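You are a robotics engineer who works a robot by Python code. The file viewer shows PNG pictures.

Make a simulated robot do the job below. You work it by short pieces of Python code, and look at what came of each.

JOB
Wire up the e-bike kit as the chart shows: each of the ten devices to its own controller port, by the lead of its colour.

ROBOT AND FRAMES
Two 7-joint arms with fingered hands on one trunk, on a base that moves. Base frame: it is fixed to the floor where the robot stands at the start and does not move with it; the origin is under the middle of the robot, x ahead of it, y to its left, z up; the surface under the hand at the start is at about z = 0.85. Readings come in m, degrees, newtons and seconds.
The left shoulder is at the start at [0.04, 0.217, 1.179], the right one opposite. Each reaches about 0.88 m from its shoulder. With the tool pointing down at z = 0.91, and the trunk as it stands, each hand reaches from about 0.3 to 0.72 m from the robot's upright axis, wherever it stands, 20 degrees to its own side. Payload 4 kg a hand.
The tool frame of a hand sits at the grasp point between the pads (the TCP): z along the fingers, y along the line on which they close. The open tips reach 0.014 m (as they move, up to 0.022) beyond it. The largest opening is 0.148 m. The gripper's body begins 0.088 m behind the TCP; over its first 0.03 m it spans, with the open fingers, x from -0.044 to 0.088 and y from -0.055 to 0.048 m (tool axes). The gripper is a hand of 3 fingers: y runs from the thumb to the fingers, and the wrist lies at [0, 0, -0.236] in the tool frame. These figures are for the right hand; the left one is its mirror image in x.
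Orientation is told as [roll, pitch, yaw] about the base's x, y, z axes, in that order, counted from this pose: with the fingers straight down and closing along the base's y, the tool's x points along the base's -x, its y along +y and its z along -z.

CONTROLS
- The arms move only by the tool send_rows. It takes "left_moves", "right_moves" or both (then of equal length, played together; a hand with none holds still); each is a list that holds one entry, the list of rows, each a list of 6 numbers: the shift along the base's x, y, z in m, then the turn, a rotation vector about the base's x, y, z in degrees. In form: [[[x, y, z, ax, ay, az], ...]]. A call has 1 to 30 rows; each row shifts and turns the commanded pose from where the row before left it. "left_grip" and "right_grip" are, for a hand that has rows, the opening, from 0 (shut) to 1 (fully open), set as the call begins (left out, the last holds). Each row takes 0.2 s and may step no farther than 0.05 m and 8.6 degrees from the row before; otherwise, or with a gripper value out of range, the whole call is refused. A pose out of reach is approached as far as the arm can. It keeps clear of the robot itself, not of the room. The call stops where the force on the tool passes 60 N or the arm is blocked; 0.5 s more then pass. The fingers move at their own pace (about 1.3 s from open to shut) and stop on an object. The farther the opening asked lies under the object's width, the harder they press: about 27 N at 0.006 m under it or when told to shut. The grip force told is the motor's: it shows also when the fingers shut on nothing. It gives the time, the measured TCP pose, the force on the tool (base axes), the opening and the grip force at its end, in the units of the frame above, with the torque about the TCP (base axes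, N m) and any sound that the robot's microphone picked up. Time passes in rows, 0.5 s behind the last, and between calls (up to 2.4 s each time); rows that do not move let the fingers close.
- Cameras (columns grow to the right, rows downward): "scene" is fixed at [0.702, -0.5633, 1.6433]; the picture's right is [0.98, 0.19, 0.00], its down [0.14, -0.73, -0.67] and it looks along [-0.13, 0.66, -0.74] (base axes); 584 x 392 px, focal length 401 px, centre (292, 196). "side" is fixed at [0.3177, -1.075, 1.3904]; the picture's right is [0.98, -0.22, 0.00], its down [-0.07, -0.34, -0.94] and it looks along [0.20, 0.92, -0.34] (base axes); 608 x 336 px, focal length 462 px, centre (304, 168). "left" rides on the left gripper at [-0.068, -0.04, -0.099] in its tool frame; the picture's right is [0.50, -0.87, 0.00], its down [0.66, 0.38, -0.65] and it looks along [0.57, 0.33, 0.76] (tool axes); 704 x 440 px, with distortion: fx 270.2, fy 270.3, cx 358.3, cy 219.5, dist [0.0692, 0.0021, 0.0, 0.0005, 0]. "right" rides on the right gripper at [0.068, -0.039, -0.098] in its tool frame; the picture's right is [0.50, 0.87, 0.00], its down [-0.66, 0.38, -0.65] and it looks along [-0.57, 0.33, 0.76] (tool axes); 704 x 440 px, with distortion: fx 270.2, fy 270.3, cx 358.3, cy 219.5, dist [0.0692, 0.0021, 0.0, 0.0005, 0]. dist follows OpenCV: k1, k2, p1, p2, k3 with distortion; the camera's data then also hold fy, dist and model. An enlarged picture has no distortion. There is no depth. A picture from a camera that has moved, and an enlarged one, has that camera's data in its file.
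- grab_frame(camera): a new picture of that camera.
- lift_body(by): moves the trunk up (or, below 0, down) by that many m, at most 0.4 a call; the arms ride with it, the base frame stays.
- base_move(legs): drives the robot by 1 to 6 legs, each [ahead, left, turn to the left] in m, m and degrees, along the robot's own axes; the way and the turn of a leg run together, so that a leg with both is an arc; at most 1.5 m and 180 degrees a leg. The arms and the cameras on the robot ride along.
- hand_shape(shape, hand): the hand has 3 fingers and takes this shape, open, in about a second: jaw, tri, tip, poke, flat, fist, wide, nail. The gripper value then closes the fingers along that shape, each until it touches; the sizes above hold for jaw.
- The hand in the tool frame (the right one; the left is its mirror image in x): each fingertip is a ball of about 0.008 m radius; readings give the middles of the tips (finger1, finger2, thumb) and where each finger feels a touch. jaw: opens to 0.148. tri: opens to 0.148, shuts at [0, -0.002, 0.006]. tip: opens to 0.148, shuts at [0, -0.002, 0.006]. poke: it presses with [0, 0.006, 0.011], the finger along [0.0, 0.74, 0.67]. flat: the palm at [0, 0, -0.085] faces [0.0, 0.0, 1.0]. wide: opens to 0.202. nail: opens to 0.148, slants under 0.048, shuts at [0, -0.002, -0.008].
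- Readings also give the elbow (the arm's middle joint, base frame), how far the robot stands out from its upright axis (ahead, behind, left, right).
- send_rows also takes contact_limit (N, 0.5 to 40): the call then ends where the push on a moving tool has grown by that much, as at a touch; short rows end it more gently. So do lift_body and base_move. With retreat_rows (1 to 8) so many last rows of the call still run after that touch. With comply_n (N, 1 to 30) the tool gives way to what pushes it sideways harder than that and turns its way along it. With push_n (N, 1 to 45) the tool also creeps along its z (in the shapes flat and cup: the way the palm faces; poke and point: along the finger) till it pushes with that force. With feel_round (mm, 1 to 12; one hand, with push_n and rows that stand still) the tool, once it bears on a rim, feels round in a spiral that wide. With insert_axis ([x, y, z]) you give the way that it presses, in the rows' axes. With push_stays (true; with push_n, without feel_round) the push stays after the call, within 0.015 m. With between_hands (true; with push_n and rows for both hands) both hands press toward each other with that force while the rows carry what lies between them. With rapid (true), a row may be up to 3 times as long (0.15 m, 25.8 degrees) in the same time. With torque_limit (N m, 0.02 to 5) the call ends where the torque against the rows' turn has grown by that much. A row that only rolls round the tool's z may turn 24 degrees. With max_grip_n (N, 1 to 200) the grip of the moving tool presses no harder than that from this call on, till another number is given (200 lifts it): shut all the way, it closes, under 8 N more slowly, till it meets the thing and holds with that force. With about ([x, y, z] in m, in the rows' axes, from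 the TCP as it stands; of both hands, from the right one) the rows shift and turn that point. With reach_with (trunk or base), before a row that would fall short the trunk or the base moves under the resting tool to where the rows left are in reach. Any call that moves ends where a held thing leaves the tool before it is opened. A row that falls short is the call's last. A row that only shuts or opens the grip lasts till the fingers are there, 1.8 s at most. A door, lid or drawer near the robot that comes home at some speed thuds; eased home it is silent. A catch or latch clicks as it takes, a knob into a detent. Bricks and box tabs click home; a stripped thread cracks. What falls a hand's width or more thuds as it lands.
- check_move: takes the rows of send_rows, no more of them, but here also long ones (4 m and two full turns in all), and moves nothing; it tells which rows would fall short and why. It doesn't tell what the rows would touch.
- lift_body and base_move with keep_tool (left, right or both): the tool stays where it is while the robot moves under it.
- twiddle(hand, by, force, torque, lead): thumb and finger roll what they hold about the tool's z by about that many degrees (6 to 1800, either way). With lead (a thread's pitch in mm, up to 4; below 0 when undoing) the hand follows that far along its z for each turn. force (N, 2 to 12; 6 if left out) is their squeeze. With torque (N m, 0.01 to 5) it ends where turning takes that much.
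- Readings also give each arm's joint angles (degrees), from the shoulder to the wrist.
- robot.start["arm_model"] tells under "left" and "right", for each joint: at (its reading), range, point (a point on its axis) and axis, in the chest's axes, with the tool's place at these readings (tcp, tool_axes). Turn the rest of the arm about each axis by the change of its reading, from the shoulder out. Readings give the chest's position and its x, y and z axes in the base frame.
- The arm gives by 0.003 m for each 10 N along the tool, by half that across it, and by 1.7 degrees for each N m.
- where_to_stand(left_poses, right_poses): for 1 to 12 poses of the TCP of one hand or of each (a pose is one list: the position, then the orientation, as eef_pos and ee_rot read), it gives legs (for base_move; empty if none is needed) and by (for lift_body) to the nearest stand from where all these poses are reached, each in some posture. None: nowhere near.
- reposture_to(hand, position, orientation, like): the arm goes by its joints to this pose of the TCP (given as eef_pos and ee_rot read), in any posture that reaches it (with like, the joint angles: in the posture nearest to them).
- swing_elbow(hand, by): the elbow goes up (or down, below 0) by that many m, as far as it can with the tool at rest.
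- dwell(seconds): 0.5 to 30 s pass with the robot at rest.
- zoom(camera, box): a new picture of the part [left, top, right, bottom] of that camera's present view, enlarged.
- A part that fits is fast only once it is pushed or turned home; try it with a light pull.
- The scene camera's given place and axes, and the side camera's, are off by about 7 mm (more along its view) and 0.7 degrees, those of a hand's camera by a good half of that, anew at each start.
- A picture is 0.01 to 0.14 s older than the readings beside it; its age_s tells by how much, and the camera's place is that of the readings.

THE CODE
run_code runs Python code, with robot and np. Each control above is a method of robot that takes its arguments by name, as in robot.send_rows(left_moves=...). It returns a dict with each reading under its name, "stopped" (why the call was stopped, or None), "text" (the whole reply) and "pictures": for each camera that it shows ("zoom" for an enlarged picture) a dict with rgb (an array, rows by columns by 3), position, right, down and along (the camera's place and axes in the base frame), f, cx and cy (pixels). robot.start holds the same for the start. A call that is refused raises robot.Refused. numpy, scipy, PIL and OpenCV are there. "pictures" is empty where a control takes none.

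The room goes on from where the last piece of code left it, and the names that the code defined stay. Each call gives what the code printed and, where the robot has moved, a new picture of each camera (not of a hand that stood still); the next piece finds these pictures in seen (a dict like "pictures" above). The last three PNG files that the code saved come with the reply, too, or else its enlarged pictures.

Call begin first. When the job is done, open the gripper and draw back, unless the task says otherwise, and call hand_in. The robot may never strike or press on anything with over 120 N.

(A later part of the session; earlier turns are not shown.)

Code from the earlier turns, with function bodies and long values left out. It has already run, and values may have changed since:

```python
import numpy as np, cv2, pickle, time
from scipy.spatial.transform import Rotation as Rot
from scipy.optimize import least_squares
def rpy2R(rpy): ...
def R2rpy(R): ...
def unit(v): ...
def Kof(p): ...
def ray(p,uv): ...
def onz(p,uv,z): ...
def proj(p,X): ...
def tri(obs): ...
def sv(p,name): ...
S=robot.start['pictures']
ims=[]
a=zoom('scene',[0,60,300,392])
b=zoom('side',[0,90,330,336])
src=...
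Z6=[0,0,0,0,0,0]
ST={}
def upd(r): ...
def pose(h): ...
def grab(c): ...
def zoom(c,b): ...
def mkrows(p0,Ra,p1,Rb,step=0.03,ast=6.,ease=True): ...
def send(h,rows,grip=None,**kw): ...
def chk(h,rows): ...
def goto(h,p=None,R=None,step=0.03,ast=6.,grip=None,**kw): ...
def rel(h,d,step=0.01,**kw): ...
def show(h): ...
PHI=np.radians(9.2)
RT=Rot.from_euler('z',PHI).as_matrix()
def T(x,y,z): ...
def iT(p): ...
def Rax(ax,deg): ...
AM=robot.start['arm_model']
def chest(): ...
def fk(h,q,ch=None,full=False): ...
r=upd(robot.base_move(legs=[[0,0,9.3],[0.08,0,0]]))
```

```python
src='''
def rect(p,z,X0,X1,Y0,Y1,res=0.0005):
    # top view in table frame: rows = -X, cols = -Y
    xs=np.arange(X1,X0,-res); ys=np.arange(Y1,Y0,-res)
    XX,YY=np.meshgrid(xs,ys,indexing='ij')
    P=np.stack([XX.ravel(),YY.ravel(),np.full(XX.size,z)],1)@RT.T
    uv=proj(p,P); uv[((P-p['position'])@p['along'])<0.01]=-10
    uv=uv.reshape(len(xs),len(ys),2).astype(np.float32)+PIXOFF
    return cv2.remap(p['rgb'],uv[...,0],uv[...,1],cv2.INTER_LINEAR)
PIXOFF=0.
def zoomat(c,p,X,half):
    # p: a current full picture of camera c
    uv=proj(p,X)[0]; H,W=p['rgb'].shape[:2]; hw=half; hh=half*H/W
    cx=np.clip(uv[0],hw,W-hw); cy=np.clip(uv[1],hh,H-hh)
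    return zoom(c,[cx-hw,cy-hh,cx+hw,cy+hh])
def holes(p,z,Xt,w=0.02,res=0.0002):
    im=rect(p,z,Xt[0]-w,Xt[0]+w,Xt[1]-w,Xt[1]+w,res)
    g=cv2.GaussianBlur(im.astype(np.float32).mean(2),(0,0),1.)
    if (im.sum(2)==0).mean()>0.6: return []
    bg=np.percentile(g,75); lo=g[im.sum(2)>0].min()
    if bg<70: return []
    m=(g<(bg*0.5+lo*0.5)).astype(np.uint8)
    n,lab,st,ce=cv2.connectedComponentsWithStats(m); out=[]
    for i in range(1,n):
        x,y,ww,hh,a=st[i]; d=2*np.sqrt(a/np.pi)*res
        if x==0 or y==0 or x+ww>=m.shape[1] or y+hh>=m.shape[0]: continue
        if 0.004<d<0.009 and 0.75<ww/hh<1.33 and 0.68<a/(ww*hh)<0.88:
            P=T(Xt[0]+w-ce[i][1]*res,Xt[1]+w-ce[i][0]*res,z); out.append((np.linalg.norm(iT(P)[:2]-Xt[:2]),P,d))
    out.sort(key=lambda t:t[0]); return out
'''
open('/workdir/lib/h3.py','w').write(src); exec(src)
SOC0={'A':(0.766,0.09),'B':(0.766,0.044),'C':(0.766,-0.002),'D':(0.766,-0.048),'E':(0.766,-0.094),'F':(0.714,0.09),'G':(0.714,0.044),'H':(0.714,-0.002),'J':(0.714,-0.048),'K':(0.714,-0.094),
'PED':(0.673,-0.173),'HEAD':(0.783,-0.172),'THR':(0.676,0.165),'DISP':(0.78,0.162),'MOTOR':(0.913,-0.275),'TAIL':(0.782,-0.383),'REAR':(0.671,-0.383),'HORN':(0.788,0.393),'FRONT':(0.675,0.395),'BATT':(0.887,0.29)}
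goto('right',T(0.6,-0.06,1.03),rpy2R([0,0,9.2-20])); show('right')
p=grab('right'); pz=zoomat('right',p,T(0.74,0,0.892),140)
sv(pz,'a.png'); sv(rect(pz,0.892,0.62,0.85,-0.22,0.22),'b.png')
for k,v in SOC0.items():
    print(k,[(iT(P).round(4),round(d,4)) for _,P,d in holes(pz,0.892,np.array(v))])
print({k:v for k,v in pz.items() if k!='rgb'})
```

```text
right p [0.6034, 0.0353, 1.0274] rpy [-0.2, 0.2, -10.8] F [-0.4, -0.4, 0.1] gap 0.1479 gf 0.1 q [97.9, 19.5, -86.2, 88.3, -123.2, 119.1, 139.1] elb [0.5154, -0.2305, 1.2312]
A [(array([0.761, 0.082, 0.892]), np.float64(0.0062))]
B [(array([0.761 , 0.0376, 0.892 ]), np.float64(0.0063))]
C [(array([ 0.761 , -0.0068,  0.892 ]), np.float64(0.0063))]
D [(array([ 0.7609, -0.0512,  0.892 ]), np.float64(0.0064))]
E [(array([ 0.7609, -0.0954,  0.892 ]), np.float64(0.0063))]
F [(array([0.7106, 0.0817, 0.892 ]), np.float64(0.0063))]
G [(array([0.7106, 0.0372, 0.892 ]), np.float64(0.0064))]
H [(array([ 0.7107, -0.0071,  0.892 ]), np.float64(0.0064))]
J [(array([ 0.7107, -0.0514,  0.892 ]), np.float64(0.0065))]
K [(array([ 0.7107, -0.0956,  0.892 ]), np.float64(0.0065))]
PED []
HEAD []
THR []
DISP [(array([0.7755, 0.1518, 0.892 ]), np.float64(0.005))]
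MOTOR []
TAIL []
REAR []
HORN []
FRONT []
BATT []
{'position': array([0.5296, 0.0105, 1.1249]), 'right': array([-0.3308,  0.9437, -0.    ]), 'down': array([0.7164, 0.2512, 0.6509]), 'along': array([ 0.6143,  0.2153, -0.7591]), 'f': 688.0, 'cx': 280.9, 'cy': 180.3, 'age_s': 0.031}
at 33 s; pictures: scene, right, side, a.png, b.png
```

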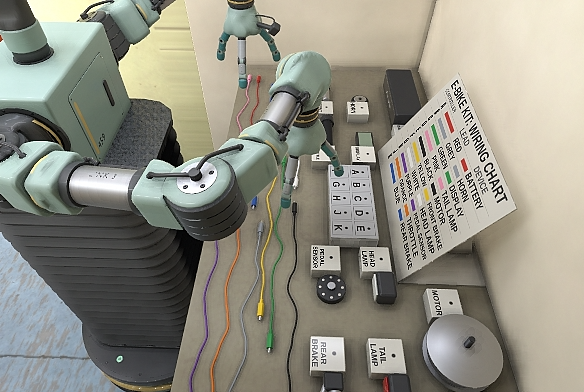

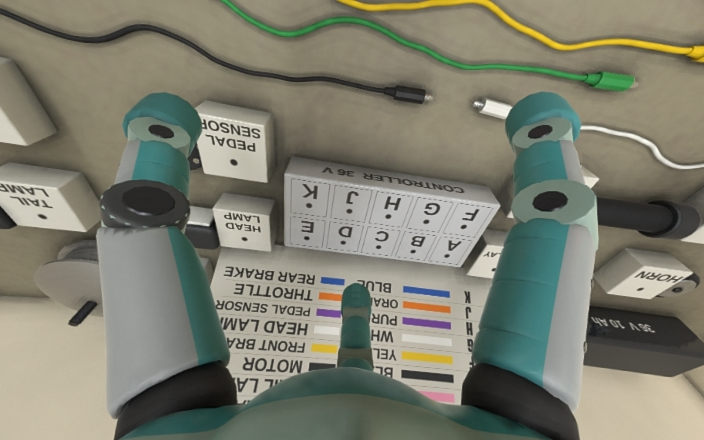

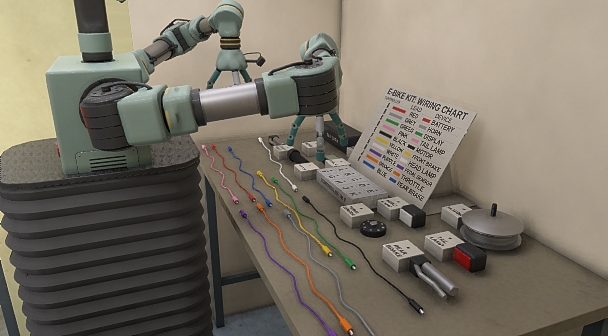

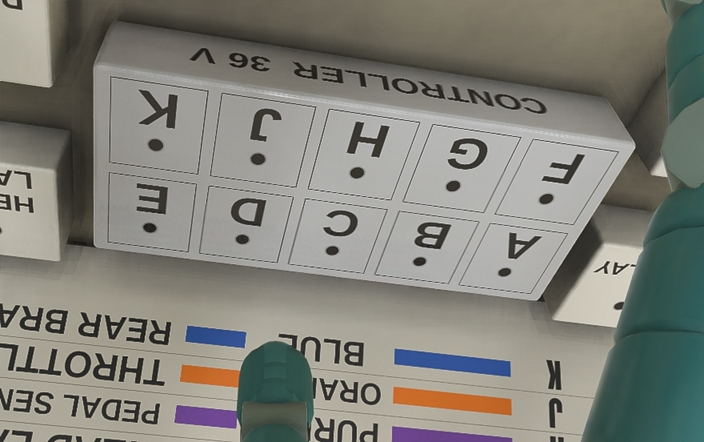

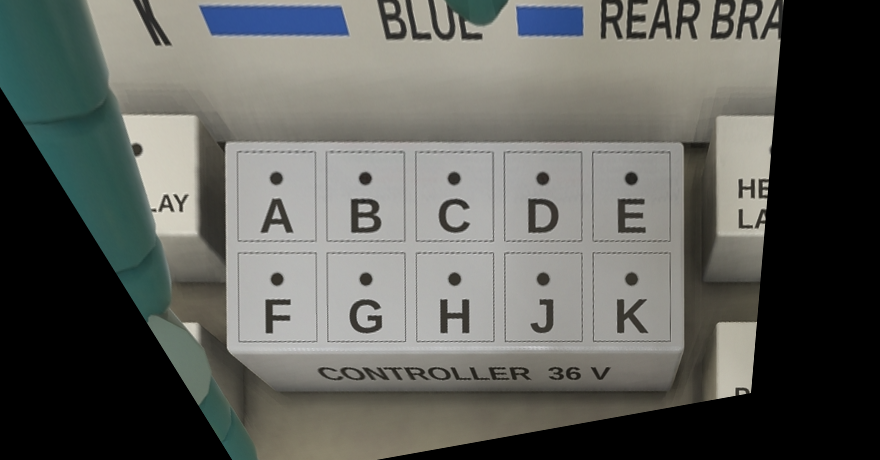

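```python
OBS=[]
def record(c,names=None,zs=None,cent=T(0.735,-0.007,0.892),rad=0.15):
    p=grab(c); dist=np.linalg.norm(cent-p['position'])
    pz=zoomat(c,p,cent,min(340,rad*p['f']/dist)); n=0
    for k in (names or 'ABCDEFGHJK'):
        hs=holes(pz,0.892,np.array(SOC0[k]))
        if hs and hs[0][0]<0.016:
            OBS.append((c,{a:b for a,b in pz.items() if a!='rgb'},k,proj(pz,hs[0][1])[0],NV[0])); n+=1
    NV[0]+=1
    return n,pz
NV=[0]
print(record('right')[0])
def RR(roll,pitch,yaw): return RT@rpy2R([roll,pitch,yaw])
views=[(T(0.68,-0.02,1.0),RR(0,10,-30)),(T(0.70,-0.05,1.0),RR(0,0,20)),(T(0.71,-0.07,1.02),RR(0,0,60)),(T(0.66,-0.03,0.99),RR(25,-10,10)),(T(0.64,0.0,0.98),RR(0,-25,-30)),(T(0.66,0.03,1.02),RR(0,0,-70)),(T(0.68,0.0,1.06),RR(-20,15,-30))]
for P,R in views:
    rows=mkrows(*pose('right'),P,R)
    c=chk('right',rows); print(c['text'][:200])
    goto('right',P,R); robot.dwell(seconds=0.5); show('right'); print(record('right')[0])
```

```text
10
every row is in reach
right fingertips at the last pose, as now bent (base frame): [[0.623, 0.154, 1.007], [0.753, 0.105, 0.983], [0.644, 0.014, 0.994]]
right p [0.6741, 0.0906, 1.0006] rpy [0.2, 10.0, -20.6] F [-0.3, -0.6, 0.4] gap 0.1479 gf 0.0 q [95.3, 3.5, -89.3, 46.0, -118.0, 119.5, 122.9] elb [0.5141, -0.1289, 1.213]
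10
every row is in reach
right fingertips at the last pose, as now bent (base frame): [[0.617, 0.064, 0.993], [0.741, 0.133, 0.994], [0.739, -0.009, 0.994]]
right p [0.7003, 0.0639, 0.9979] rpy [0.0, -0.2, 29.1] F [-0.5, 0.8, 0.1] gap 0.1479 gf 0.0 q [98.0, 7.8, -95.0, 55.0, -117.3, 110.7, 81.4] elb [0.5172, -0.1576, 1.2293]
9
every row is in reach
right fingertips at the last pose, as now bent (base frame): [[0.648, -0.008, 1.016], [0.698, 0.124, 1.016], [0.788, 0.014, 1.016]]
right p [0.7122, 0.0436, 1.0225] rpy [0.2, 0.1, 69.1] F [0.3, 1.1, 0.2] gap 0.1479 gf 0.1 q [101.8, 8.1, -99.9, 51.2, -111.8, 110.8, 36.6] elb [0.5109, -0.1571, 1.2503]
8
every row is in reach
right fingertips at the last pose, as now bent (base frame): [[0.574, 0.09, 0.988], [0.705, 0.135, 1.013], [0.686, 0.01, 0.95]]
right p [0.6556, 0.0747, 0.9887] rpy [24.9, -10.2, 19.3] F [0.0, -0.6, -0.1] gap 0.1479 gf 0.1 q [82.8, 25.9, -73.8, 84.6, -115.5, 92.4, 107.2] elb [0.5085, -0.2701, 1.147]
8
every row is in reach
right fingertips at the last pose, as now bent (base frame): [[0.588, 0.164, 0.944], [0.708, 0.118, 1.004], [0.604, 0.026, 0.975]]
right p [0.6319, 0.1026, 0.9811] rpy [-0.1, -25.3, -20.9] F [0.4, 0.1, 0.0] gap 0.1479 gf 0.1 q [95.3, 5.9, -94.6, 89.4, -147.9, 118.4, 163.1] elb [0.5125, -0.1388, 1.2129]
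10
every row is in reach
right fingertips at the last pose, as now bent (base frame): [[0.648, 0.218, 1.013], [0.717, 0.095, 1.013], [0.575, 0.096, 1.013]]
right p [0.6458, 0.1367, 1.0179] rpy [0.0, 0.2, -60.6] F [-0.6, -0.6, -0.3] gap 0.1479 gf 0.0 q [93.2, 0.4, -79.4, 58.4, -136.8, 125.0, 174.2] elb [0.508, -0.1101, 1.2085]
10
right hand would fall short: row 6, 7, 8, 9, 10 (row 6: the arm is stretched; short by 0.006 m and 5.0 degrees; no clear posture reaches the last pose from here; it does with the base 0.2 m ahead and 
  >> right hand out of reach, approached as far as the arm can: row 6 (row 6: the arm is stretched; short by 0.005 m and 4.0 degrees)
goto right err [-0.0108  0.0151 -0.0212] 26.4
right p [0.6605, 0.1238, 1.0388] rpy [-10.2, 5.4, -41.7] F [-0.1, -1.1, 0.3] gap 0.1479 gf 0.1 q [100.7, -15.4, -102.3, 15.0, -120.2, 136.1, 120.4] elb [0.47, -0.0144, 1.2384]
10
at 53 s; pictures: scene, right, side, 072_zoom.png, 077_zoom.png, 082_zoom.png
```

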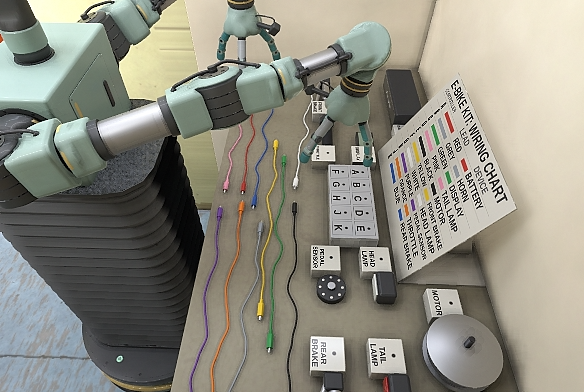

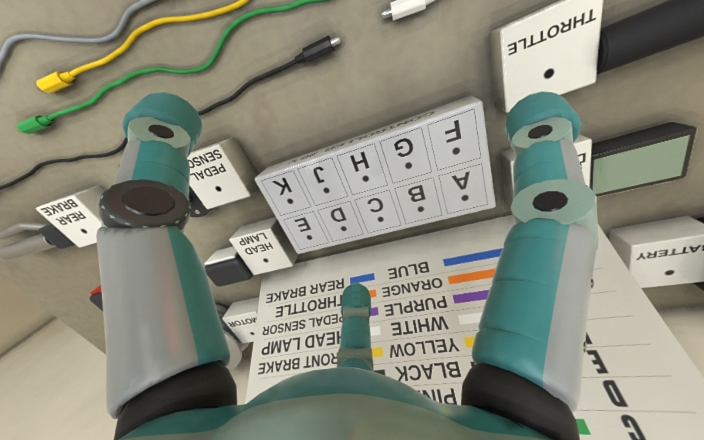

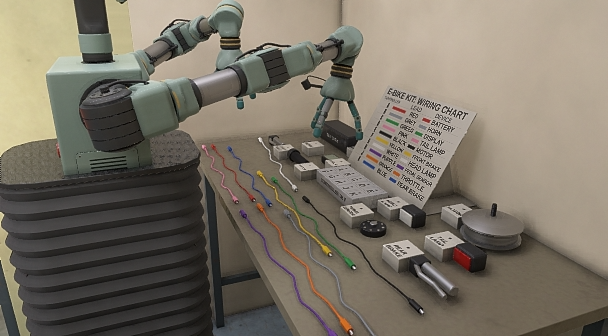

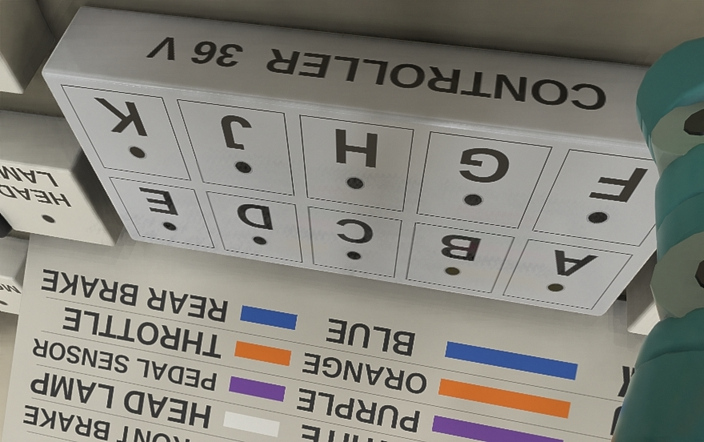

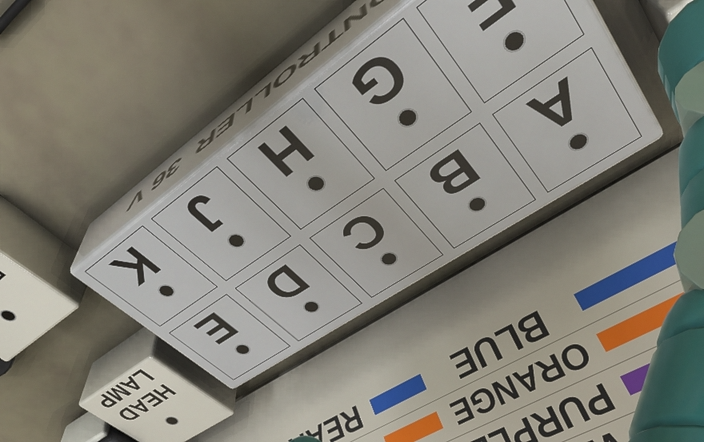

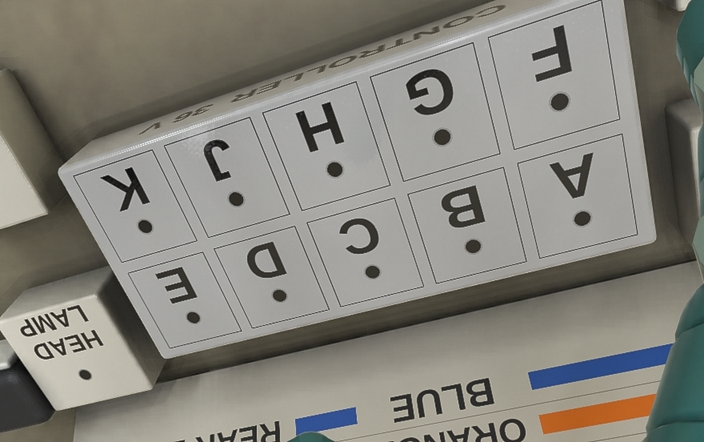

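```python
def dwell(s=0.5): return upd(robot.dwell(seconds=s))
CAL={c:np.zeros(6) for c in ['left','right','scene','side']}
def corr(p,x):
    Rc=np.stack([p['right'],p['down'],p['along']],1); U,_,V=np.linalg.svd(Rc); Rc=U@V
    q=dict(p); q['position']=np.array(p['position'])+Rc@x[:3]; Rn=Rc@Rot.from_rotvec(x[3:6]).as_matrix()
    q['right'],q['down'],q['along']=Rn.T; return q
def ctrl(g):
    # g: x,y,z,yaw,dx,dy of controller grid
    out={}
    for i,k in enumerate('ABCDEFGHJK'):
        out[k]=np.array(g[:3])+Rax([0,0,1],g[3])@np.array([g[4]*(0.5-i//5),g[5]*(2-i%5),0])
    return out
def solve(cams):
    obs=[o for o in OBS if o[0] in cams]; vs=sorted({o[4] for o in obs})
    def f(x):
        P=ctrl(x[:6]); res=[]
        for c,p,k,uv,v in obs:
            i=cams.index(c); j=6+6*len(cams)+6*vs.index(v)
            q=corr(p,x[6+6*i:12+6*i]+x[j:j+6]); res+=list((proj(q,P[k])[0]-uv)/0.4)
        for i in range(len(cams)): res+=list(x[6+6*i:9+6*i]/0.005)+list(x[9+6*i:12+6*i]/0.01)
        for j in range(len(vs)):
            y=x[6+6*len(cams)+6*j:][:6]; res+=list(y[:3]/0.0005)+list(y[3:]/0.002)
        return np.array(res)
    x0=np.r_[T(0.735,-0.007,0.892),9.2,0.05,0.044,np.zeros(6*len(cams)+6*len(vs))]
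    s=least_squares(f,x0,x_scale='jac',loss='soft_l1')
    cov=np.linalg.inv(s.jac.T@s.jac); sd=np.sqrt(np.diag(cov))
    print('grid',s.x[:6],sd[:6],'rms px',0.4*np.sqrt(np.mean(s.fun[:2*len(obs)]**2)))
    for i,c in enumerate(cams): CAL[c]=s.x[6+6*i:12+6*i]; print(c,CAL[c],sd[6+6*i:12+6*i])
    print(s.x[6+6*len(cams):].reshape(-1,6)*1000)
    return s.x[:6]
G=solve(['right'])
goto('right',T(0.5,-0.3,1.12),RR(0,0,0)); show('right')
```

```text
grid [0.7269 0.1123 0.891  9.159  0.0515 0.0455] [0.0005 0.0004 0.0012 0.2325 0.0004 0.0003] rms px 0.04729495642410758
right [ 0.0022  0.0006 -0.0085  0.0056 -0.0037  0.0018] [0.0008 0.0008 0.0015 0.0014 0.003  0.003 ]
[[ 0.0252  0.0423  0.1174  0.0863 -0.5066 -0.3786]
 [-0.7252 -0.0859 -0.1091  0.4672 -2.3678  0.7067]
 [ 0.2041  0.0061  0.205  -0.3839  0.5921  0.6381]
 [-0.0101  0.2515 -0.2324 -0.9736 -0.8155  0.8172]
 [-0.0528  0.0477 -0.2219  0.1184  0.4702 -0.5517]
 [ 0.0426  0.0229  0.1357 -0.403   1.0027 -0.9411]
 [ 0.1126 -0.2745  0.3915  1.9938  0.2441  1.4446]
 [ 0.1321 -0.0117 -0.3144 -0.2307  0.4833 -1.899 ]]
right p [0.5377, -0.2163, 1.1198] rpy [0.1, 0.1, 9.2] F [0.2, 0.6, 0.2] gap 0.1479 gf 0.0 q [119.6, 57.1, -95.2, 110.9, -113.8, 128.3, 99.8] elb [0.3966, -0.4463, 1.2871]
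at 57 s; pictures: scene, right, side
```

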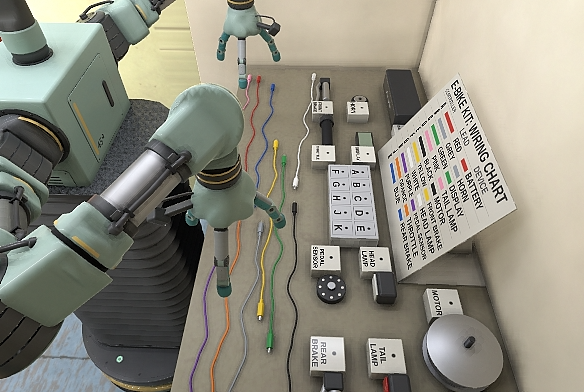

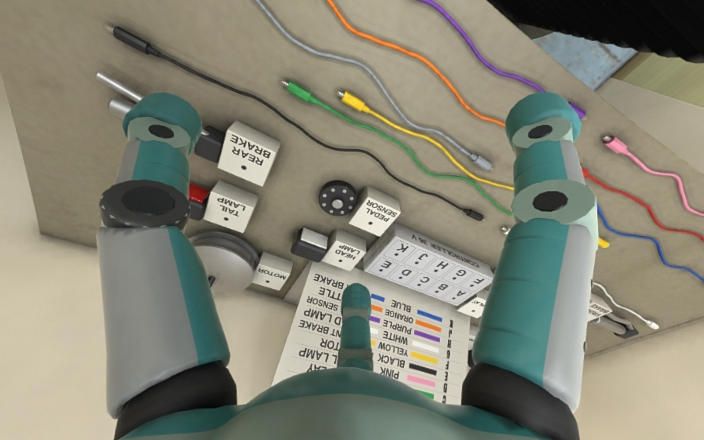

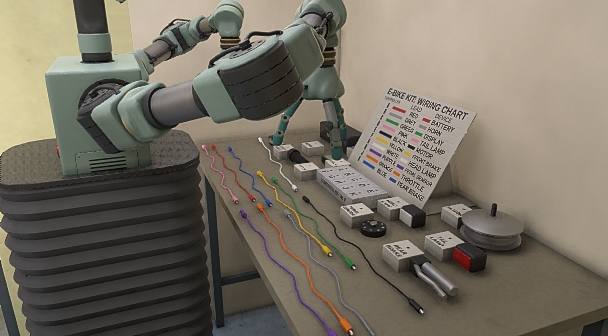

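```python
goto('left',T(0.52,0.22,1.08),RR(0,0,90)); show('left')
views=[(T(0.62,0.08,1.02),RR(0,0,170)),(T(0.68,0.0,1.0),RR(0,-10,205)),(T(0.70,0.05,1.0),RR(0,0,160)),(T(0.72,0.07,1.02),RR(0,0,120)),(T(0.72,0.04,1.0),RR(0,0,80)),(T(0.66,0.02,0.99),RR(25,10,170)),(T(0.65,0.0,0.98),RR(0,25,200)),(T(0.66,-0.04,1.02),RR(0,15,225))]
for P,R in views:
    rows=mkrows(*pose('left'),P,R)
    c=chk('left',rows)
    if not c['text'].startswith('every row'): print(c['text'][:300]); continue
    goto('left',P,R); dwell(); show('left'); print(record('left')[0])
G=solve(['right','left'])
sv(grab('left'),'a.png')
```

```text
left p [0.4795, 0.3023, 1.0791] rpy [0.0, 0.0, 99.3] F [0.3, -0.2, 0.3] gap 0.1478 gf 0.0 q [98.7, 45.1, -75.0, 111.0, -127.9, 136.7, 17.1] elb [0.3134, 0.5135, 1.2318]
left p [0.5981, 0.1783, 1.0219] rpy [0.1, 0.0, 179.2] F [-0.4, -0.1, -0.4] gap 0.1478 gf 0.1 q [90.5, 19.5, -74.9, 84.9, -140.0, 132.8, 96.2] elb [0.4164, 0.385, 1.1889]
10
left p [0.6715, 0.1086, 1.0007] rpy [-0.5, -10.1, -145.7] F [0.0, 0.2, 0.6] gap 0.1478 gf 0.0 q [92.3, -3.1, -76.8, 37.2, -137.8, 131.1, 108.8] elb [0.4502, 0.2427, 1.1953]
10
left p [0.6822, 0.1601, 1.0002] rpy [0.4, 0.2, 169.4] F [0.0, -0.3, -0.4] gap 0.1478 gf 0.1 q [93.3, 7.3, -82.0, 55.1, -133.9, 121.6, 76.0] elb [0.4401, 0.3099, 1.1983]
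9
left p [0.6988, 0.1837, 1.0209] rpy [0.1, 0.0, 129.1] F [-0.6, 0.1, -0.2] gap 0.1478 gf 0.0 q [98.1, 5.6, -89.4, 45.0, -125.6, 118.9, 29.2] elb [0.4421, 0.3008, 1.2242]
8
left p [0.7053, 0.1569, 0.9984] rpy [-0.3, -0.2, 89.1] F [-0.8, 1.4, 0.4] gap 0.1478 gf 0.0 q [97.3, 1.5, -93.3, 41.8, -120.6, 113.7, -7.4] elb [0.4451, 0.2725, 1.2165]
8
left p [0.6458, 0.1238, 0.9901] rpy [25.1, 9.9, 179.3] F [0.1, -0.6, -0.1] gap 0.1478 gf 0.0 q [74.7, 20.2, -58.3, 83.7, -132.4, 107.5, 101.0] elb [0.4062, 0.3879, 1.1026]
8
left p [0.6438, 0.1032, 0.9797] rpy [-0.2, 24.9, -151.1] F [0.0, 0.3, -0.3] gap 0.1478 gf 0.1 q [90.5, 7.7, -87.5, 90.1, -155.3, 120.3, 148.8] elb [0.4405, 0.311, 1.1837]
10
left p [0.6587, 0.0669, 1.0201] rpy [0.2, 15.2, -125.6] F [-0.2, 0.4, -0.4] gap 0.1478 gf 0.0 q [94.7, -3.7, -83.4, 64.5, -149.6, 129.5, 154.3] elb [0.4487, 0.2405, 1.2106]
10
grid [0.727  0.1125 0.8914 9.1562 0.0519 0.046 ] [0.0003 0.0003 0.0009 0.1648 0.0003 0.0002] rms px 0.05727592110013672
right [ 0.0023  0.0013 -0.0113  0.0057 -0.0038  0.0018] [0.0006 0.0007 0.0012 0.0014 0.0023 0.0023]
left [ 0.0034 -0.0006  0.008  -0.0053 -0.0032 -0.005 ] [0.0005 0.0007 0.0011 0.0013 0.0024 0.0021]
[[-0.1288 -0.1463 -0.3716  0.6233 -0.649  -0.3419]
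 [-0.6418 -0.1593 -0.066   0.7644 -2.2744  0.7492]
 [ 0.1351  0.078   0.3704 -0.632   0.4183  0.5542]
 [-0.0215  0.31   -0.2398 -1.2896 -0.8381  0.7697]
 [ 0.3239  0.2088  0.2569 -0.319   1.4159 -0.3821]
 [-0.0511  0.1347  0.3189 -0.7152  0.7425 -0.964 ]
 [ 0.1089 -0.3412  0.149   2.2376  0.1493  1.333 ]
 [ 0.1062 -0.0772 -0.6837  0.0714  0.3445 -1.9945]
 [-0.3702  0.1457  0.3186 -0.5729 -0.4084 -0.5462]
 [-0.0426  0.2048  0.3127 -0.6787  0.4151 -0.7648]
 [-0.1262 -0.0822 -0.9342 -0.1979 -0.4812 -0.1877]
 [ 0.5286 -0.0406  0.4537  0.5745  1.2387  0.9001]
 [ 0.0184 -0.2199  0.1345  1.4044  0.3459 -0.4453]
 [ 0.6862  0.1982 -0.1115 -0.279  -0.0424  0.8874]
 [-0.1483  0.137  -0.496  -1.0452 -0.2187  0.6531]
 [-0.1608 -0.4361 -0.0559  0.7523 -0.8675 -0.593 ]]
at 89 s; pictures: scene, left, side, a.png
```

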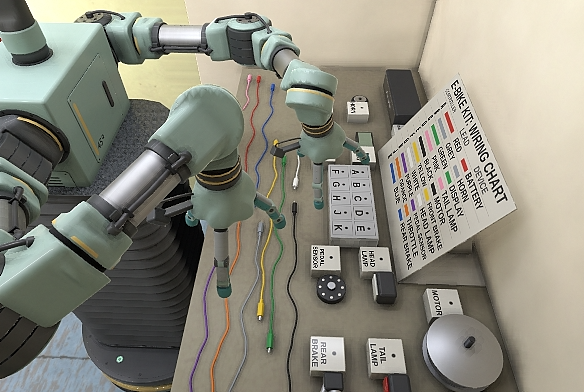

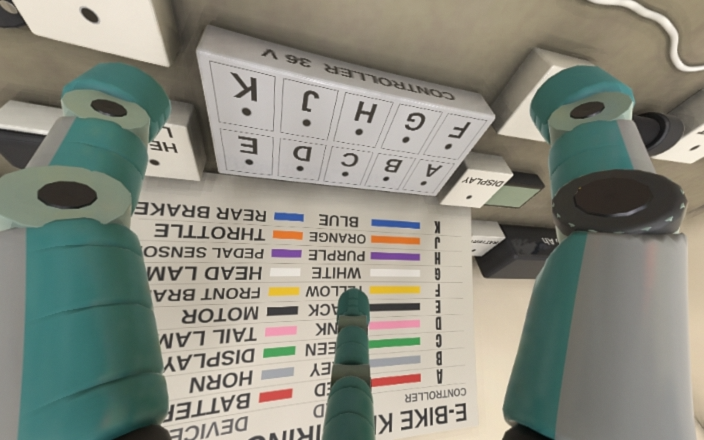

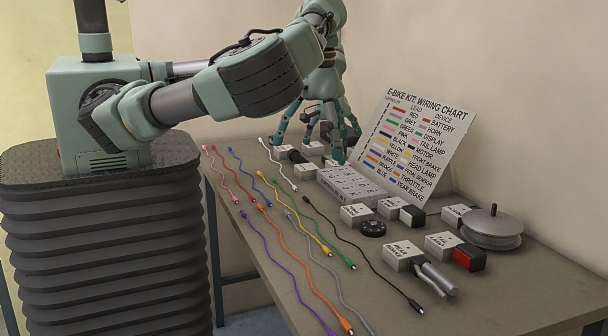

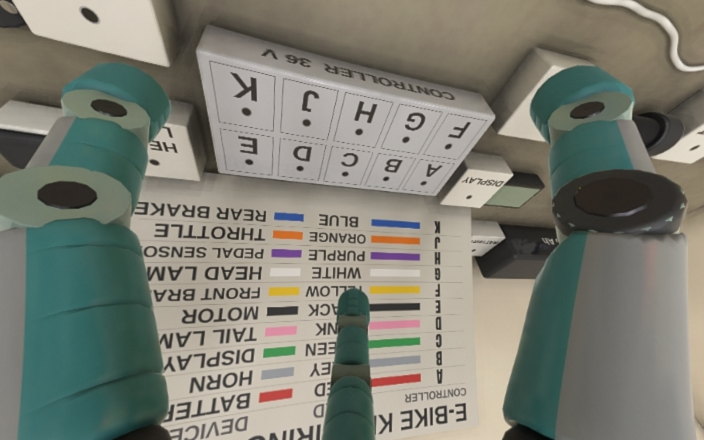

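```python
def cgrab(c): return corr(grab(c),CAL[c])
def czoom(c,b): return corr(zoom(c,b),CAL[c])
def czoomat(c,p,X,half): return corr(zoomat(c,p,X,half),CAL[c])
def look(c,X,rad,p=None):
    p=p or cgrab(c); return czoomat(c,p,X,min(p['rgb'].shape[1]/2-1,max(rad*p['f']/np.linalg.norm(X-p['position']),20)))
SOBS={k:[] for k in SOC0}
def survey(c,names):
    p=cgrab(c); got=[]
    for k in names:
        X=T(*SOC0[k],0.888); uv=proj(p,X)[0]
        if not(10<uv[0]<p['rgb'].shape[1]-10 and 10<uv[1]<p['rgb'].shape[0]-10): continue
        pz=look(c,X,0.06,p); hs=holes(pz,0.888,np.array(SOC0[k]),w=0.025)
        if hs and hs[0][0]<0.018:
            SOBS[k].append(({a:b for a,b in pz.items() if a!='rgb'},proj(pz,hs[0][1])[0])); got.append((k,iT(hs[0][1])[:2].round(4).tolist()))
    print(got); return p
def safe_goto(h,P,R,**kw):
    c=chk(h,mkrows(*pose(h),P,R,step=0.1,ast=20))
    if not c['text'].startswith('every row'): print('NOT MOVED',c['text'][:400]); return False
    r=goto(h,P,R,**kw); return not r['stopped']
LN=['THR','DISP','HORN','FRONT','BATT']; RN=['PED','HEAD','MOTOR','TAIL','REAR']
VL=[]
for P,R in [(T(0.66,0.14,1.03),RR(0,10,200)),(T(0.66,0.3,1.03),RR(0,0,200)),(T(0.72,0.33,1.03),RR(0,10,170)),(T(0.74,0.40,1.03),RR(0,5,120)),(T(0.72,0.24,1.03),RR(0,0,120))]:
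    if safe_goto('left',P,R): dwell(); VL.append(survey('left',LN))
safe_goto('left',T(0.55,0.3,1.1),RR(0,0,150))
for P,R in [(T(0.66,-0.16,1.03),RR(0,-10,-20)),(T(0.66,-0.3,1.03),RR(0,0,-20)),(T(0.72,-0.33,1.03),RR(0,-10,10)),(T(0.74,-0.40,1.03),RR(0,-5,60)),(T(0.72,-0.24,1.03),RR(0,0,60)),(T(0.74,-0.24,1.03),RR(0,-10,-40))]:
    if safe_goto('right',P,R): dwell(); VL.append(survey('right',RN))
SOC=ctrl(G)
for k in LN+RN:
    if len(SOBS[k])>=2:
        X,e=tri(SOBS[k]); SOC[k]=X; print(k,iT(X),e)
    else: print(k,len(SOBS[k]))
sv(VL[2],'a.png'); sv(VL[-4],'b.png'); sv(VL[-1],'c.png')
```

```text
[('THR', [0.6712, 0.1632]), ('DISP', [0.7796, 0.1631])]
[('THR', [0.6729, 0.166]), ('DISP', [0.7818, 0.1663])]
[('THR', [0.6724, 0.1668]), ('DISP', [0.7813, 0.1669])]
[('THR', [0.6734, 0.168]), ('DISP', [0.7822, 0.1678])]
[('THR', [0.6726, 0.1656]), ('DISP', [0.7814, 0.1656])]
goto right err [-0.0041  0.0002  0.0002] 0.2
[('PED', [0.6727, -0.1737]), ('HEAD', [0.7818, -0.1737]), ('MOTOR', [0.9102, -0.2728]), ('REAR', [0.6724, -0.3816])]
goto right err [ 0.0039 -0.0031 -0.0007] 0.2
[('PED', [0.6724, -0.1781]), ('HEAD', [0.7807, -0.1783]), ('MOTOR', [0.9086, -0.2769]), ('TAIL', [0.7806, -0.3851]), ('REAR', [0.6722, -0.385])]
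[('HEAD', [0.7811, -0.1776]), ('MOTOR', [0.9094, -0.2765]), ('TAIL', [0.7809, -0.3851])]
[('PED', [0.6722, -0.1778]), ('HEAD', [0.7811, -0.1781]), ('MOTOR', [0.9097, -0.2771]), ('TAIL', [0.7811, -0.3857])]
[('PED', [0.6717, -0.1765]), ('HEAD', [0.7802, -0.1767]), ('MOTOR', [0.9082, -0.2753])]
[('HEAD', [0.7809, -0.177]), ('MOTOR', [0.9091, -0.2761]), ('TAIL', [0.7804, -0.3846]), ('REAR', [0.6716, -0.3843])]
THR [0.6727 0.164  0.8852] [0.0006, 0.0012, 0.0001, 0.0002, 0.0007]
DISP [0.7829 0.1639 0.8851] [0.0007, 0.0013, 0.0002, 0.0001, 0.0008]
HORN 0
FRONT 0
BATT 0
PED [ 0.6724 -0.1754  0.8862] [0.002, 0.0017, 0.0007, 0.0011]
HEAD [ 0.7819 -0.1759  0.8864] [0.0024, 0.0015, 0.0003, 0.0004, 0.0012, 0.0008]
MOTOR [ 0.9112 -0.2754  0.8861] [0.0023, 0.0012, 0.0004, 0.0001, 0.0013, 0.0012]
TAIL [ 0.7812 -0.3853  0.8871] [0.0001, 0.0003, 0.0001, 0.0003]
REAR [ 0.6729 -0.3852  0.8856] [0.0014, 0.0004, 0.0012]
at 124 s; pictures: scene, right, left, side, a.png, b.png, c.png
```

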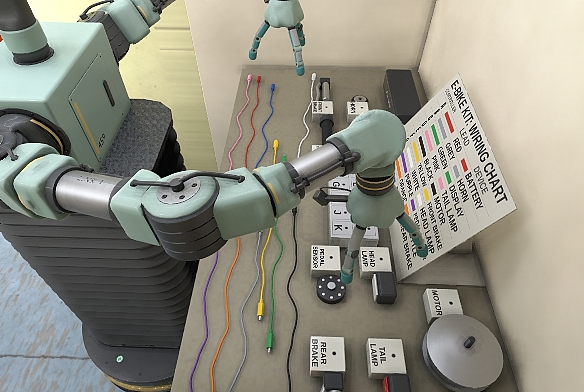

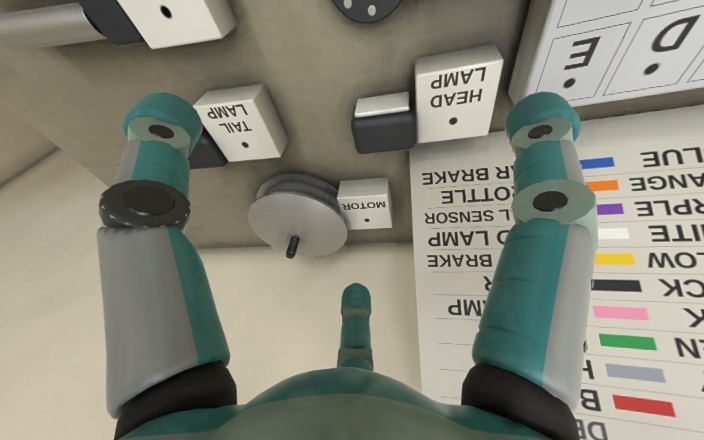

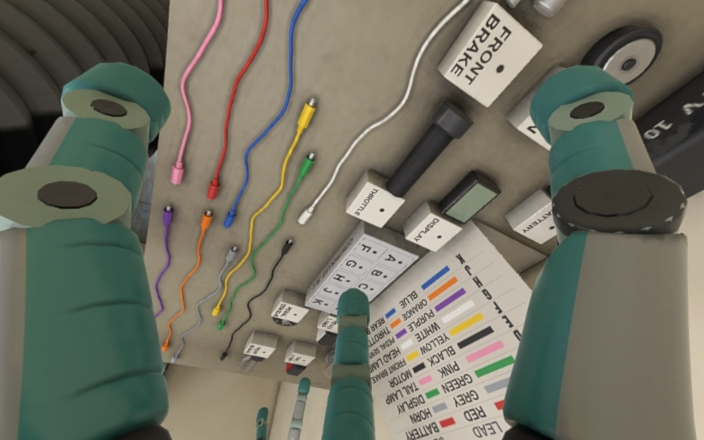

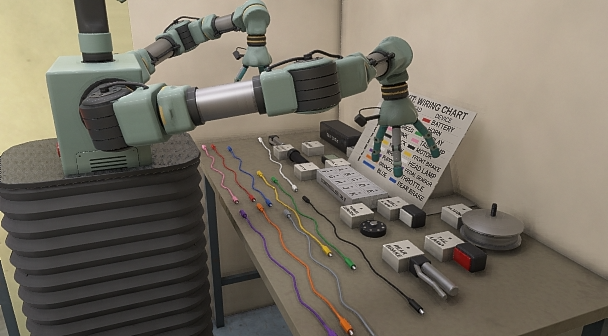

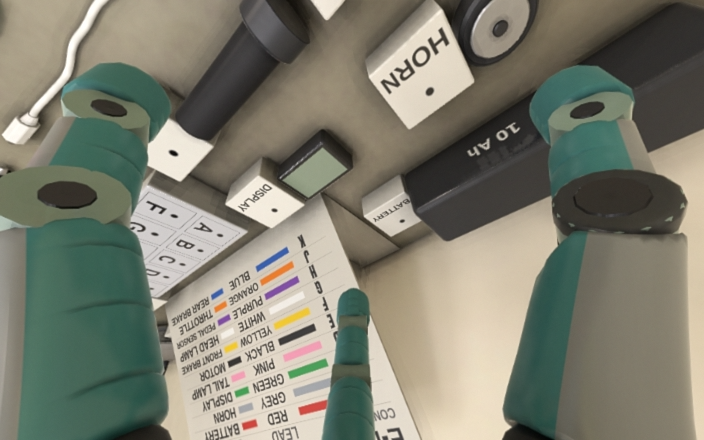

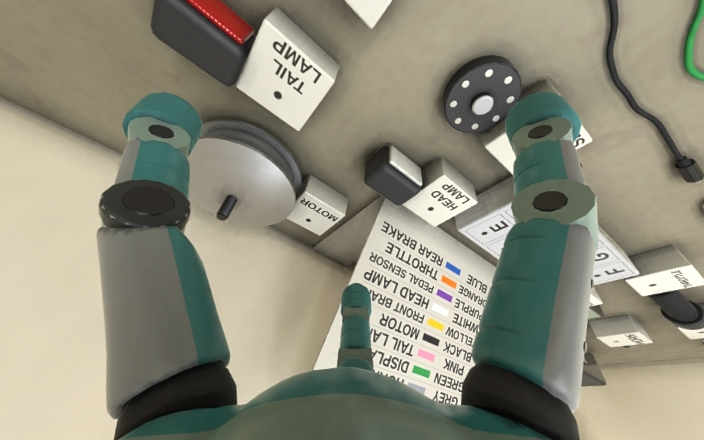

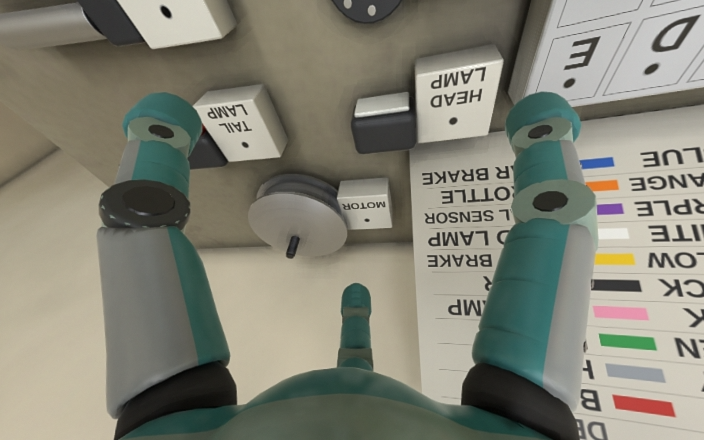

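```python
SOC0.update(HORN=(0.782,0.374),FRONT=(0.673,0.374),BATT=(0.911,0.264))
P=T(0.55,-0.3,1.1)
goto('right',P,RR(0,0,0)); print(pose('right')[0]-P)
for i in range(3): dwell(); print(pose('right')[0]-P)
for i in range(3): send('right',[Z6]); print(pose('right')[0]-P)
for P,R in [(T(0.62,0.3,1.03),RR(0,0,200)),(T(0.72,0.33,1.03),RR(0,10,190)),(T(0.72,0.42,1.03),RR(0,5,140)),(T(0.66,0.40,1.03),RR(0,0,150)),(T(0.74,0.24,1.03),RR(0,10,220))]:
    if safe_goto('left',P,R): dwell(); VL.append(survey('left',LN))
for k in LN:
    if len(SOBS[k])>=2:
        X,e=tri(SOBS[k]); SOC[k]=X; print(k,iT(X),e)
safe_goto('left',T(0.5,0.35,1.1),RR(0,0,150))
```

```text
[-0.0008 -0.0025 -0.002 ]
[-0.0012 -0.0015  0.0004]
[-0.0011 -0.0014  0.0004]
[-0.0011 -0.0014  0.0003]
[-0.0011 -0.0014  0.0003]
[ 0.0013 -0.0004 -0.0016]
[ 0.0013 -0.0004 -0.0016]
[('THR', [0.6696, 0.1674]), ('DISP', [0.7773, 0.1675]), ('HORN', [0.7779, 0.3737]), ('FRONT', [0.6699, 0.3739])]
[('DISP', [0.781, 0.168]), ('HORN', [0.7814, 0.3751]), ('BATT', [0.9094, 0.2664])]
[('THR', [0.6724, 0.1695]), ('DISP', [0.7807, 0.1696]), ('HORN', [0.7808, 0.3761]), ('FRONT', [0.6726, 0.3761])]
[('THR', [0.6721, 0.1696]), ('DISP', [0.7806, 0.1695]), ('HORN', [0.781, 0.3766]), ('FRONT', [0.6724, 0.3768]), ('BATT', [0.9093, 0.2678])]
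[('DISP', [0.7808, 0.1655]), ('HORN', [0.7812, 0.373]), ('BATT', [0.9091, 0.264])]
THR [0.6726 0.164  0.8844] [0.0006, 0.0015, 0.0004, 0.0005, 0.0008, 0.0013, 0.0006, 0.0008]
DISP [0.7829 0.1642 0.8844] [0.0008, 0.0015, 0.0006, 0.0007, 0.0009, 0.0015, 0.0009, 0.0008, 0.0006, 0.0004]
HORN [0.7826 0.375  0.8848] [0.0012, 0.0008, 0.0008, 0.0006, 0.0004]
FRONT [0.6725 0.3748 0.8842] [0.0005, 0.0006, 0.0009]
BATT [0.9136 0.2649 0.8844] [0.0002, 0.0001, 0.0002]
at 150 s; pictures: scene, right, left, side, 268_zoom.png, 269_zoom.png, 270_zoom.png
```

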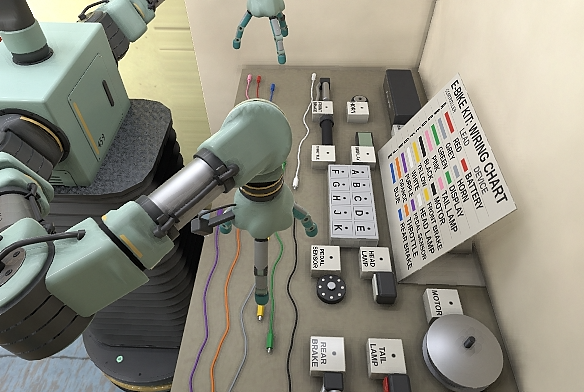

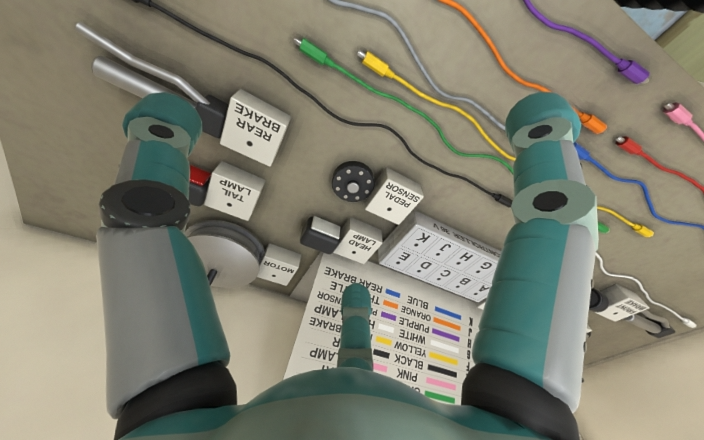

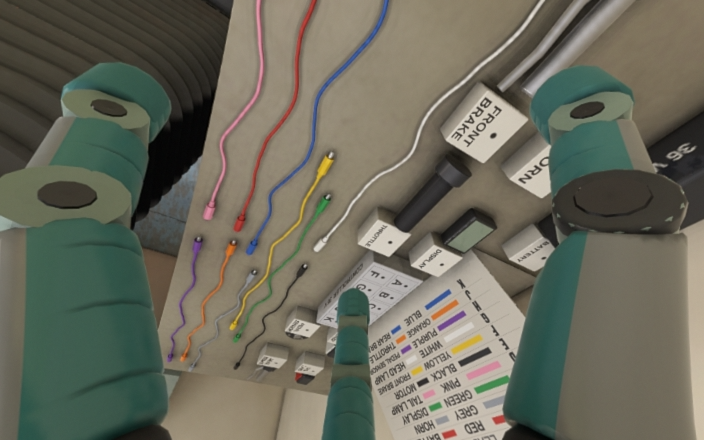

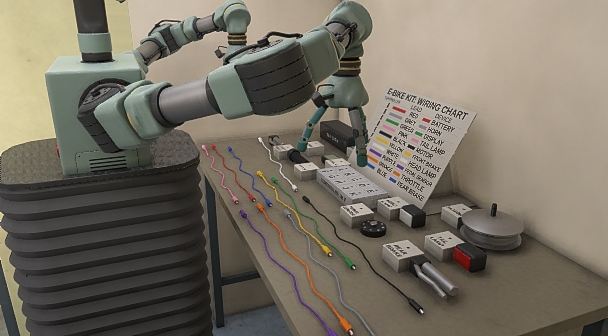

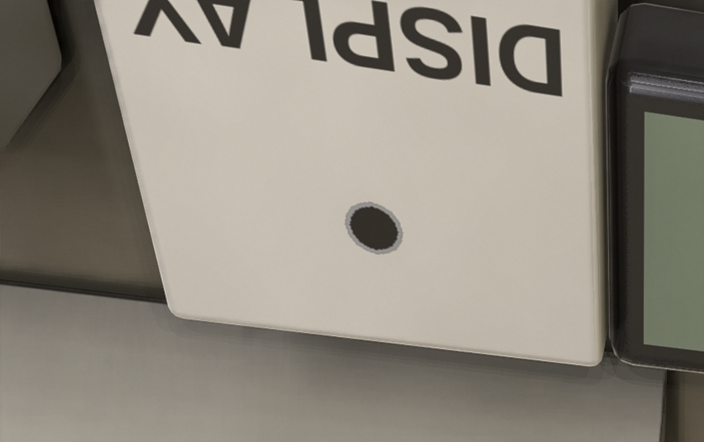

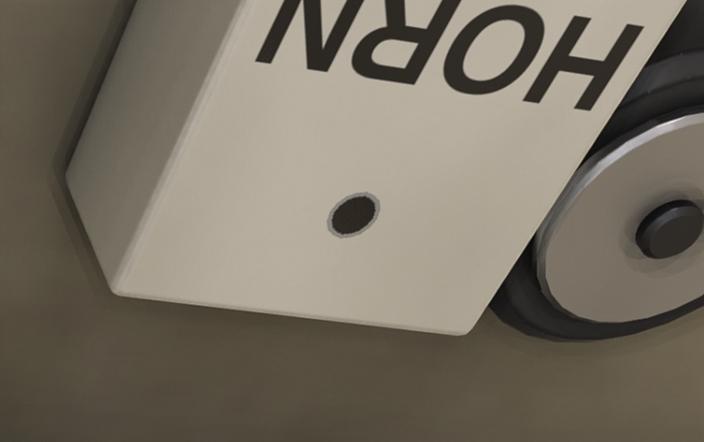

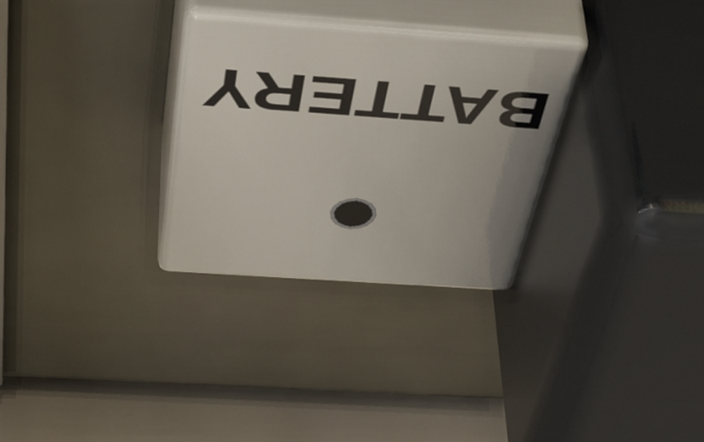

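```python
for k,(x,y) in dict(THR=(0.6726,0.1642),DISP=(0.7824,0.1642),HORN=(0.7824,0.3745),FRONT=(0.6726,0.3745),BATT=(0.9124,0.2645),PED=(0.6726,-0.1757),HEAD=(0.7822,-0.1757),MOTOR=(0.912,-0.2754),TAIL=(0.782,-0.3853),REAR=(0.6726,-0.3853)).items(): SOC[k]=T(x,y,0.8852)
for k in SOC: print(k,iT(SOC[k]))
def camT(p):
    Rc=np.stack([p['right'],p['down'],p['along']],1); U,_,V=np.linalg.svd(Rc); return np.array(p['position']),U@V
HE={'left':[],'right':[]}
for i in range(6):
    for h in HE:
        rel(h,[0,0,0.004*(-1)**i]); dwell()
        p=grab(h); pc,Rc=camT(p); P,R=pose(h)
        HE[h].append(np.r_[R.T@(pc-P),Rot.from_matrix(R.T@Rc).as_rotvec()])
        print(h,P,pc,HE[h][-1],fk(h,ST[h+'_joint angles'])[0])
for c in ['scene','side']:
    p=grab(c); obs=[]
    for k,X in SOC.items():
        pz=zoomat(c,p,X,50); hs=holes(pz,X[2],iT(X),w=0.03 if c=='scene' else 0.04)
        if hs: obs.append((pz,X,proj(pz,hs[0][1])[0],k))
    def f(x): return np.r_[np.concatenate([(proj(corr(pz,x),X)[0]-uv)/0.7 for pz,X,uv,k in obs]),x[:3]/0.01,x[3:]/0.015]
    s=least_squares(f,np.zeros(6),loss='cauchy',x_scale=0.01,f_scale=30); s=least_squares(f,s.x,loss='cauchy',x_scale=0.01,f_scale=2)
    CAL[c]=s.x; print(c,s.x,[(o[3],(s.fun[2*i:2*i+2]*0.7).round(1).tolist()) for i,o in enumerate(obs)])
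sv(np.zeros((8,8,3),np.uint8),'a.png')
```

```text
A [0.7617 0.0867 0.8914]
B [0.7616 0.0408 0.8914]
C [ 0.7616 -0.0052  0.8914]
D [ 0.7615 -0.0512  0.8914]
E [ 0.7615 -0.0971  0.8914]
F [0.7097 0.0867 0.8914]
G [0.7097 0.0408 0.8914]
H [ 0.7097 -0.0052  0.8914]
J [ 0.7096 -0.0511  0.8914]
K [ 0.7096 -0.0971  0.8914]
THR [0.6726 0.1642 0.8852]
DISP [0.7824 0.1642 0.8852]
PED [ 0.6726 -0.1757  0.8852]
HEAD [ 0.7822 -0.1757  0.8852]
MOTOR [ 0.912  -0.2754  0.8852]
TAIL [ 0.782  -0.3853  0.8852]
REAR [ 0.6726 -0.3853  0.8852]
HORN [0.7824 0.3745 0.8852]
FRONT [0.6726 0.3745 0.8852]
BATT [0.9124 0.2645 0.8852]
left [0.4408 0.4254 1.1048] [0.389  0.4857 1.2062] [-0.0695 -0.0382 -0.1016 -0.6436  0.3744 -0.9991] [0.4345 0.4241 1.1087]
right [ 0.5921 -0.209   1.1033] [ 0.5315 -0.258   1.201 ] [ 0.0679 -0.0385 -0.0976 -0.6449 -0.3729  1.    ] [ 0.5858 -0.2104  1.1063]
left [0.4399 0.4256 1.1024] [0.3892 0.4855 1.2016] [-0.0683 -0.0382 -0.0994 -0.6435  0.3716 -0.9994] [0.4343 0.424  1.1051]
right [ 0.5913 -0.2077  1.1005] [ 0.531  -0.2576  1.1981] [ 0.0678 -0.0394 -0.0975 -0.6441 -0.3727  0.9997] [ 0.5856 -0.2093  1.103 ]
left [0.4397 0.4244 1.1053] [0.3891 0.4861 1.2044] [-0.0688 -0.0399 -0.0993 -0.644   0.3718 -0.9974] [0.4343 0.4237 1.1084]
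right [ 0.5911 -0.2087  1.1038] [ 0.5317 -0.258   1.2017] [ 0.0668 -0.0389 -0.0978 -0.6449 -0.3715  1.0021] [ 0.586  -0.2095  1.1069]
left [0.4399 0.4251 1.1013] [0.389  0.4872 1.2018] [-0.0692 -0.0402 -0.1007 -0.6437  0.3747 -0.9986] [0.4341 0.424  1.1044]
right [ 0.5916 -0.2074  1.1005] [ 0.5311 -0.2577  1.1985] [ 0.068  -0.0398 -0.0979 -0.6438 -0.3725  1.001 ] [ 0.5858 -0.2089  1.1039]
left [0.4373 0.4251 1.1042] [0.3879 0.4879 1.2069] [-0.0681 -0.0413 -0.1029 -0.6436  0.3735 -0.9974] [0.4334 0.4239 1.1082]
right [ 0.5912 -0.2091  1.1048] [ 0.5308 -0.2585  1.2021] [ 0.0678 -0.0389 -0.0972 -0.6455 -0.373   1.0013] [ 0.5857 -0.2095  1.1076]
left [0.4396 0.4249 1.1011] [0.3887 0.4853 1.2024] [-0.0687 -0.0386 -0.1015 -0.6443  0.3729 -0.997 ] [0.4338 0.4238 1.1039]
right [ 0.5902 -0.2065  1.1009] [ 0.5313 -0.2568  1.1998] [ 0.0665 -0.04   -0.0988 -0.6472 -0.3747  1.0019] [ 0.5851 -0.2096  1.1037]
scene [ 0.0045 -0.0031  0.0074 -0.0114 -0.0076 -0.0023] [('A', [0.2, -0.4]), ('B', [0.3, -0.4]), ('C', [0.2, -0.4]), ('D', [0.2, -0.5]), ('E', [0.2, -0.6]), ('F', [0.2, -0.3]), ('G', [0.3, -0.2]), ('H', [0.2, -0.3]), ('J', [0.2, -0.3]), ('K', [0.3, -0.4]), ('THR', [-0.2, 1.1]), ('DISP', [-0.3, 0.6]), ('PED', [0.4, 1.6]), ('HEAD', [-0.3, 1.1]), ('MOTOR', [-0.4, -0.0]), ('TAIL', [-0.6, 0.5]), ('HORN', [-0.6, 0.1]), ('FRONT', [-0.4, 0.5])]
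side [ 0.0006  0.      0.0038 -0.0041  0.0002  0.0006] [('A', [0.1, -0.3]), ('B', [0.2, -0.3]), ('C', [0.2, -0.4]), ('D', [-0.2, -0.5]), ('E', [-0.2, -0.5]), ('F', [-0.0, -0.2]), ('G', [0.2, -0.3]), ('H', [-0.2, -0.3]), ('J', [-0.2, -0.5]), ('K', [-0.2, -0.4]), ('THR', [0.1, 0.6]), ('DISP', [0.1, 0.5]), ('PED', [0.5, 0.6]), ('HEAD', [0.1, 0.5]), ('MOTOR', [-0.0, 0.2]), ('TAIL', [-0.4, 0.3]), ('REAR', [0.2, 0.2]), ('HORN', [-0.2, 0.4]), ('FRONT', [0.0, 0.6])]
at 163 s; pictures: scene, side, a.png
```

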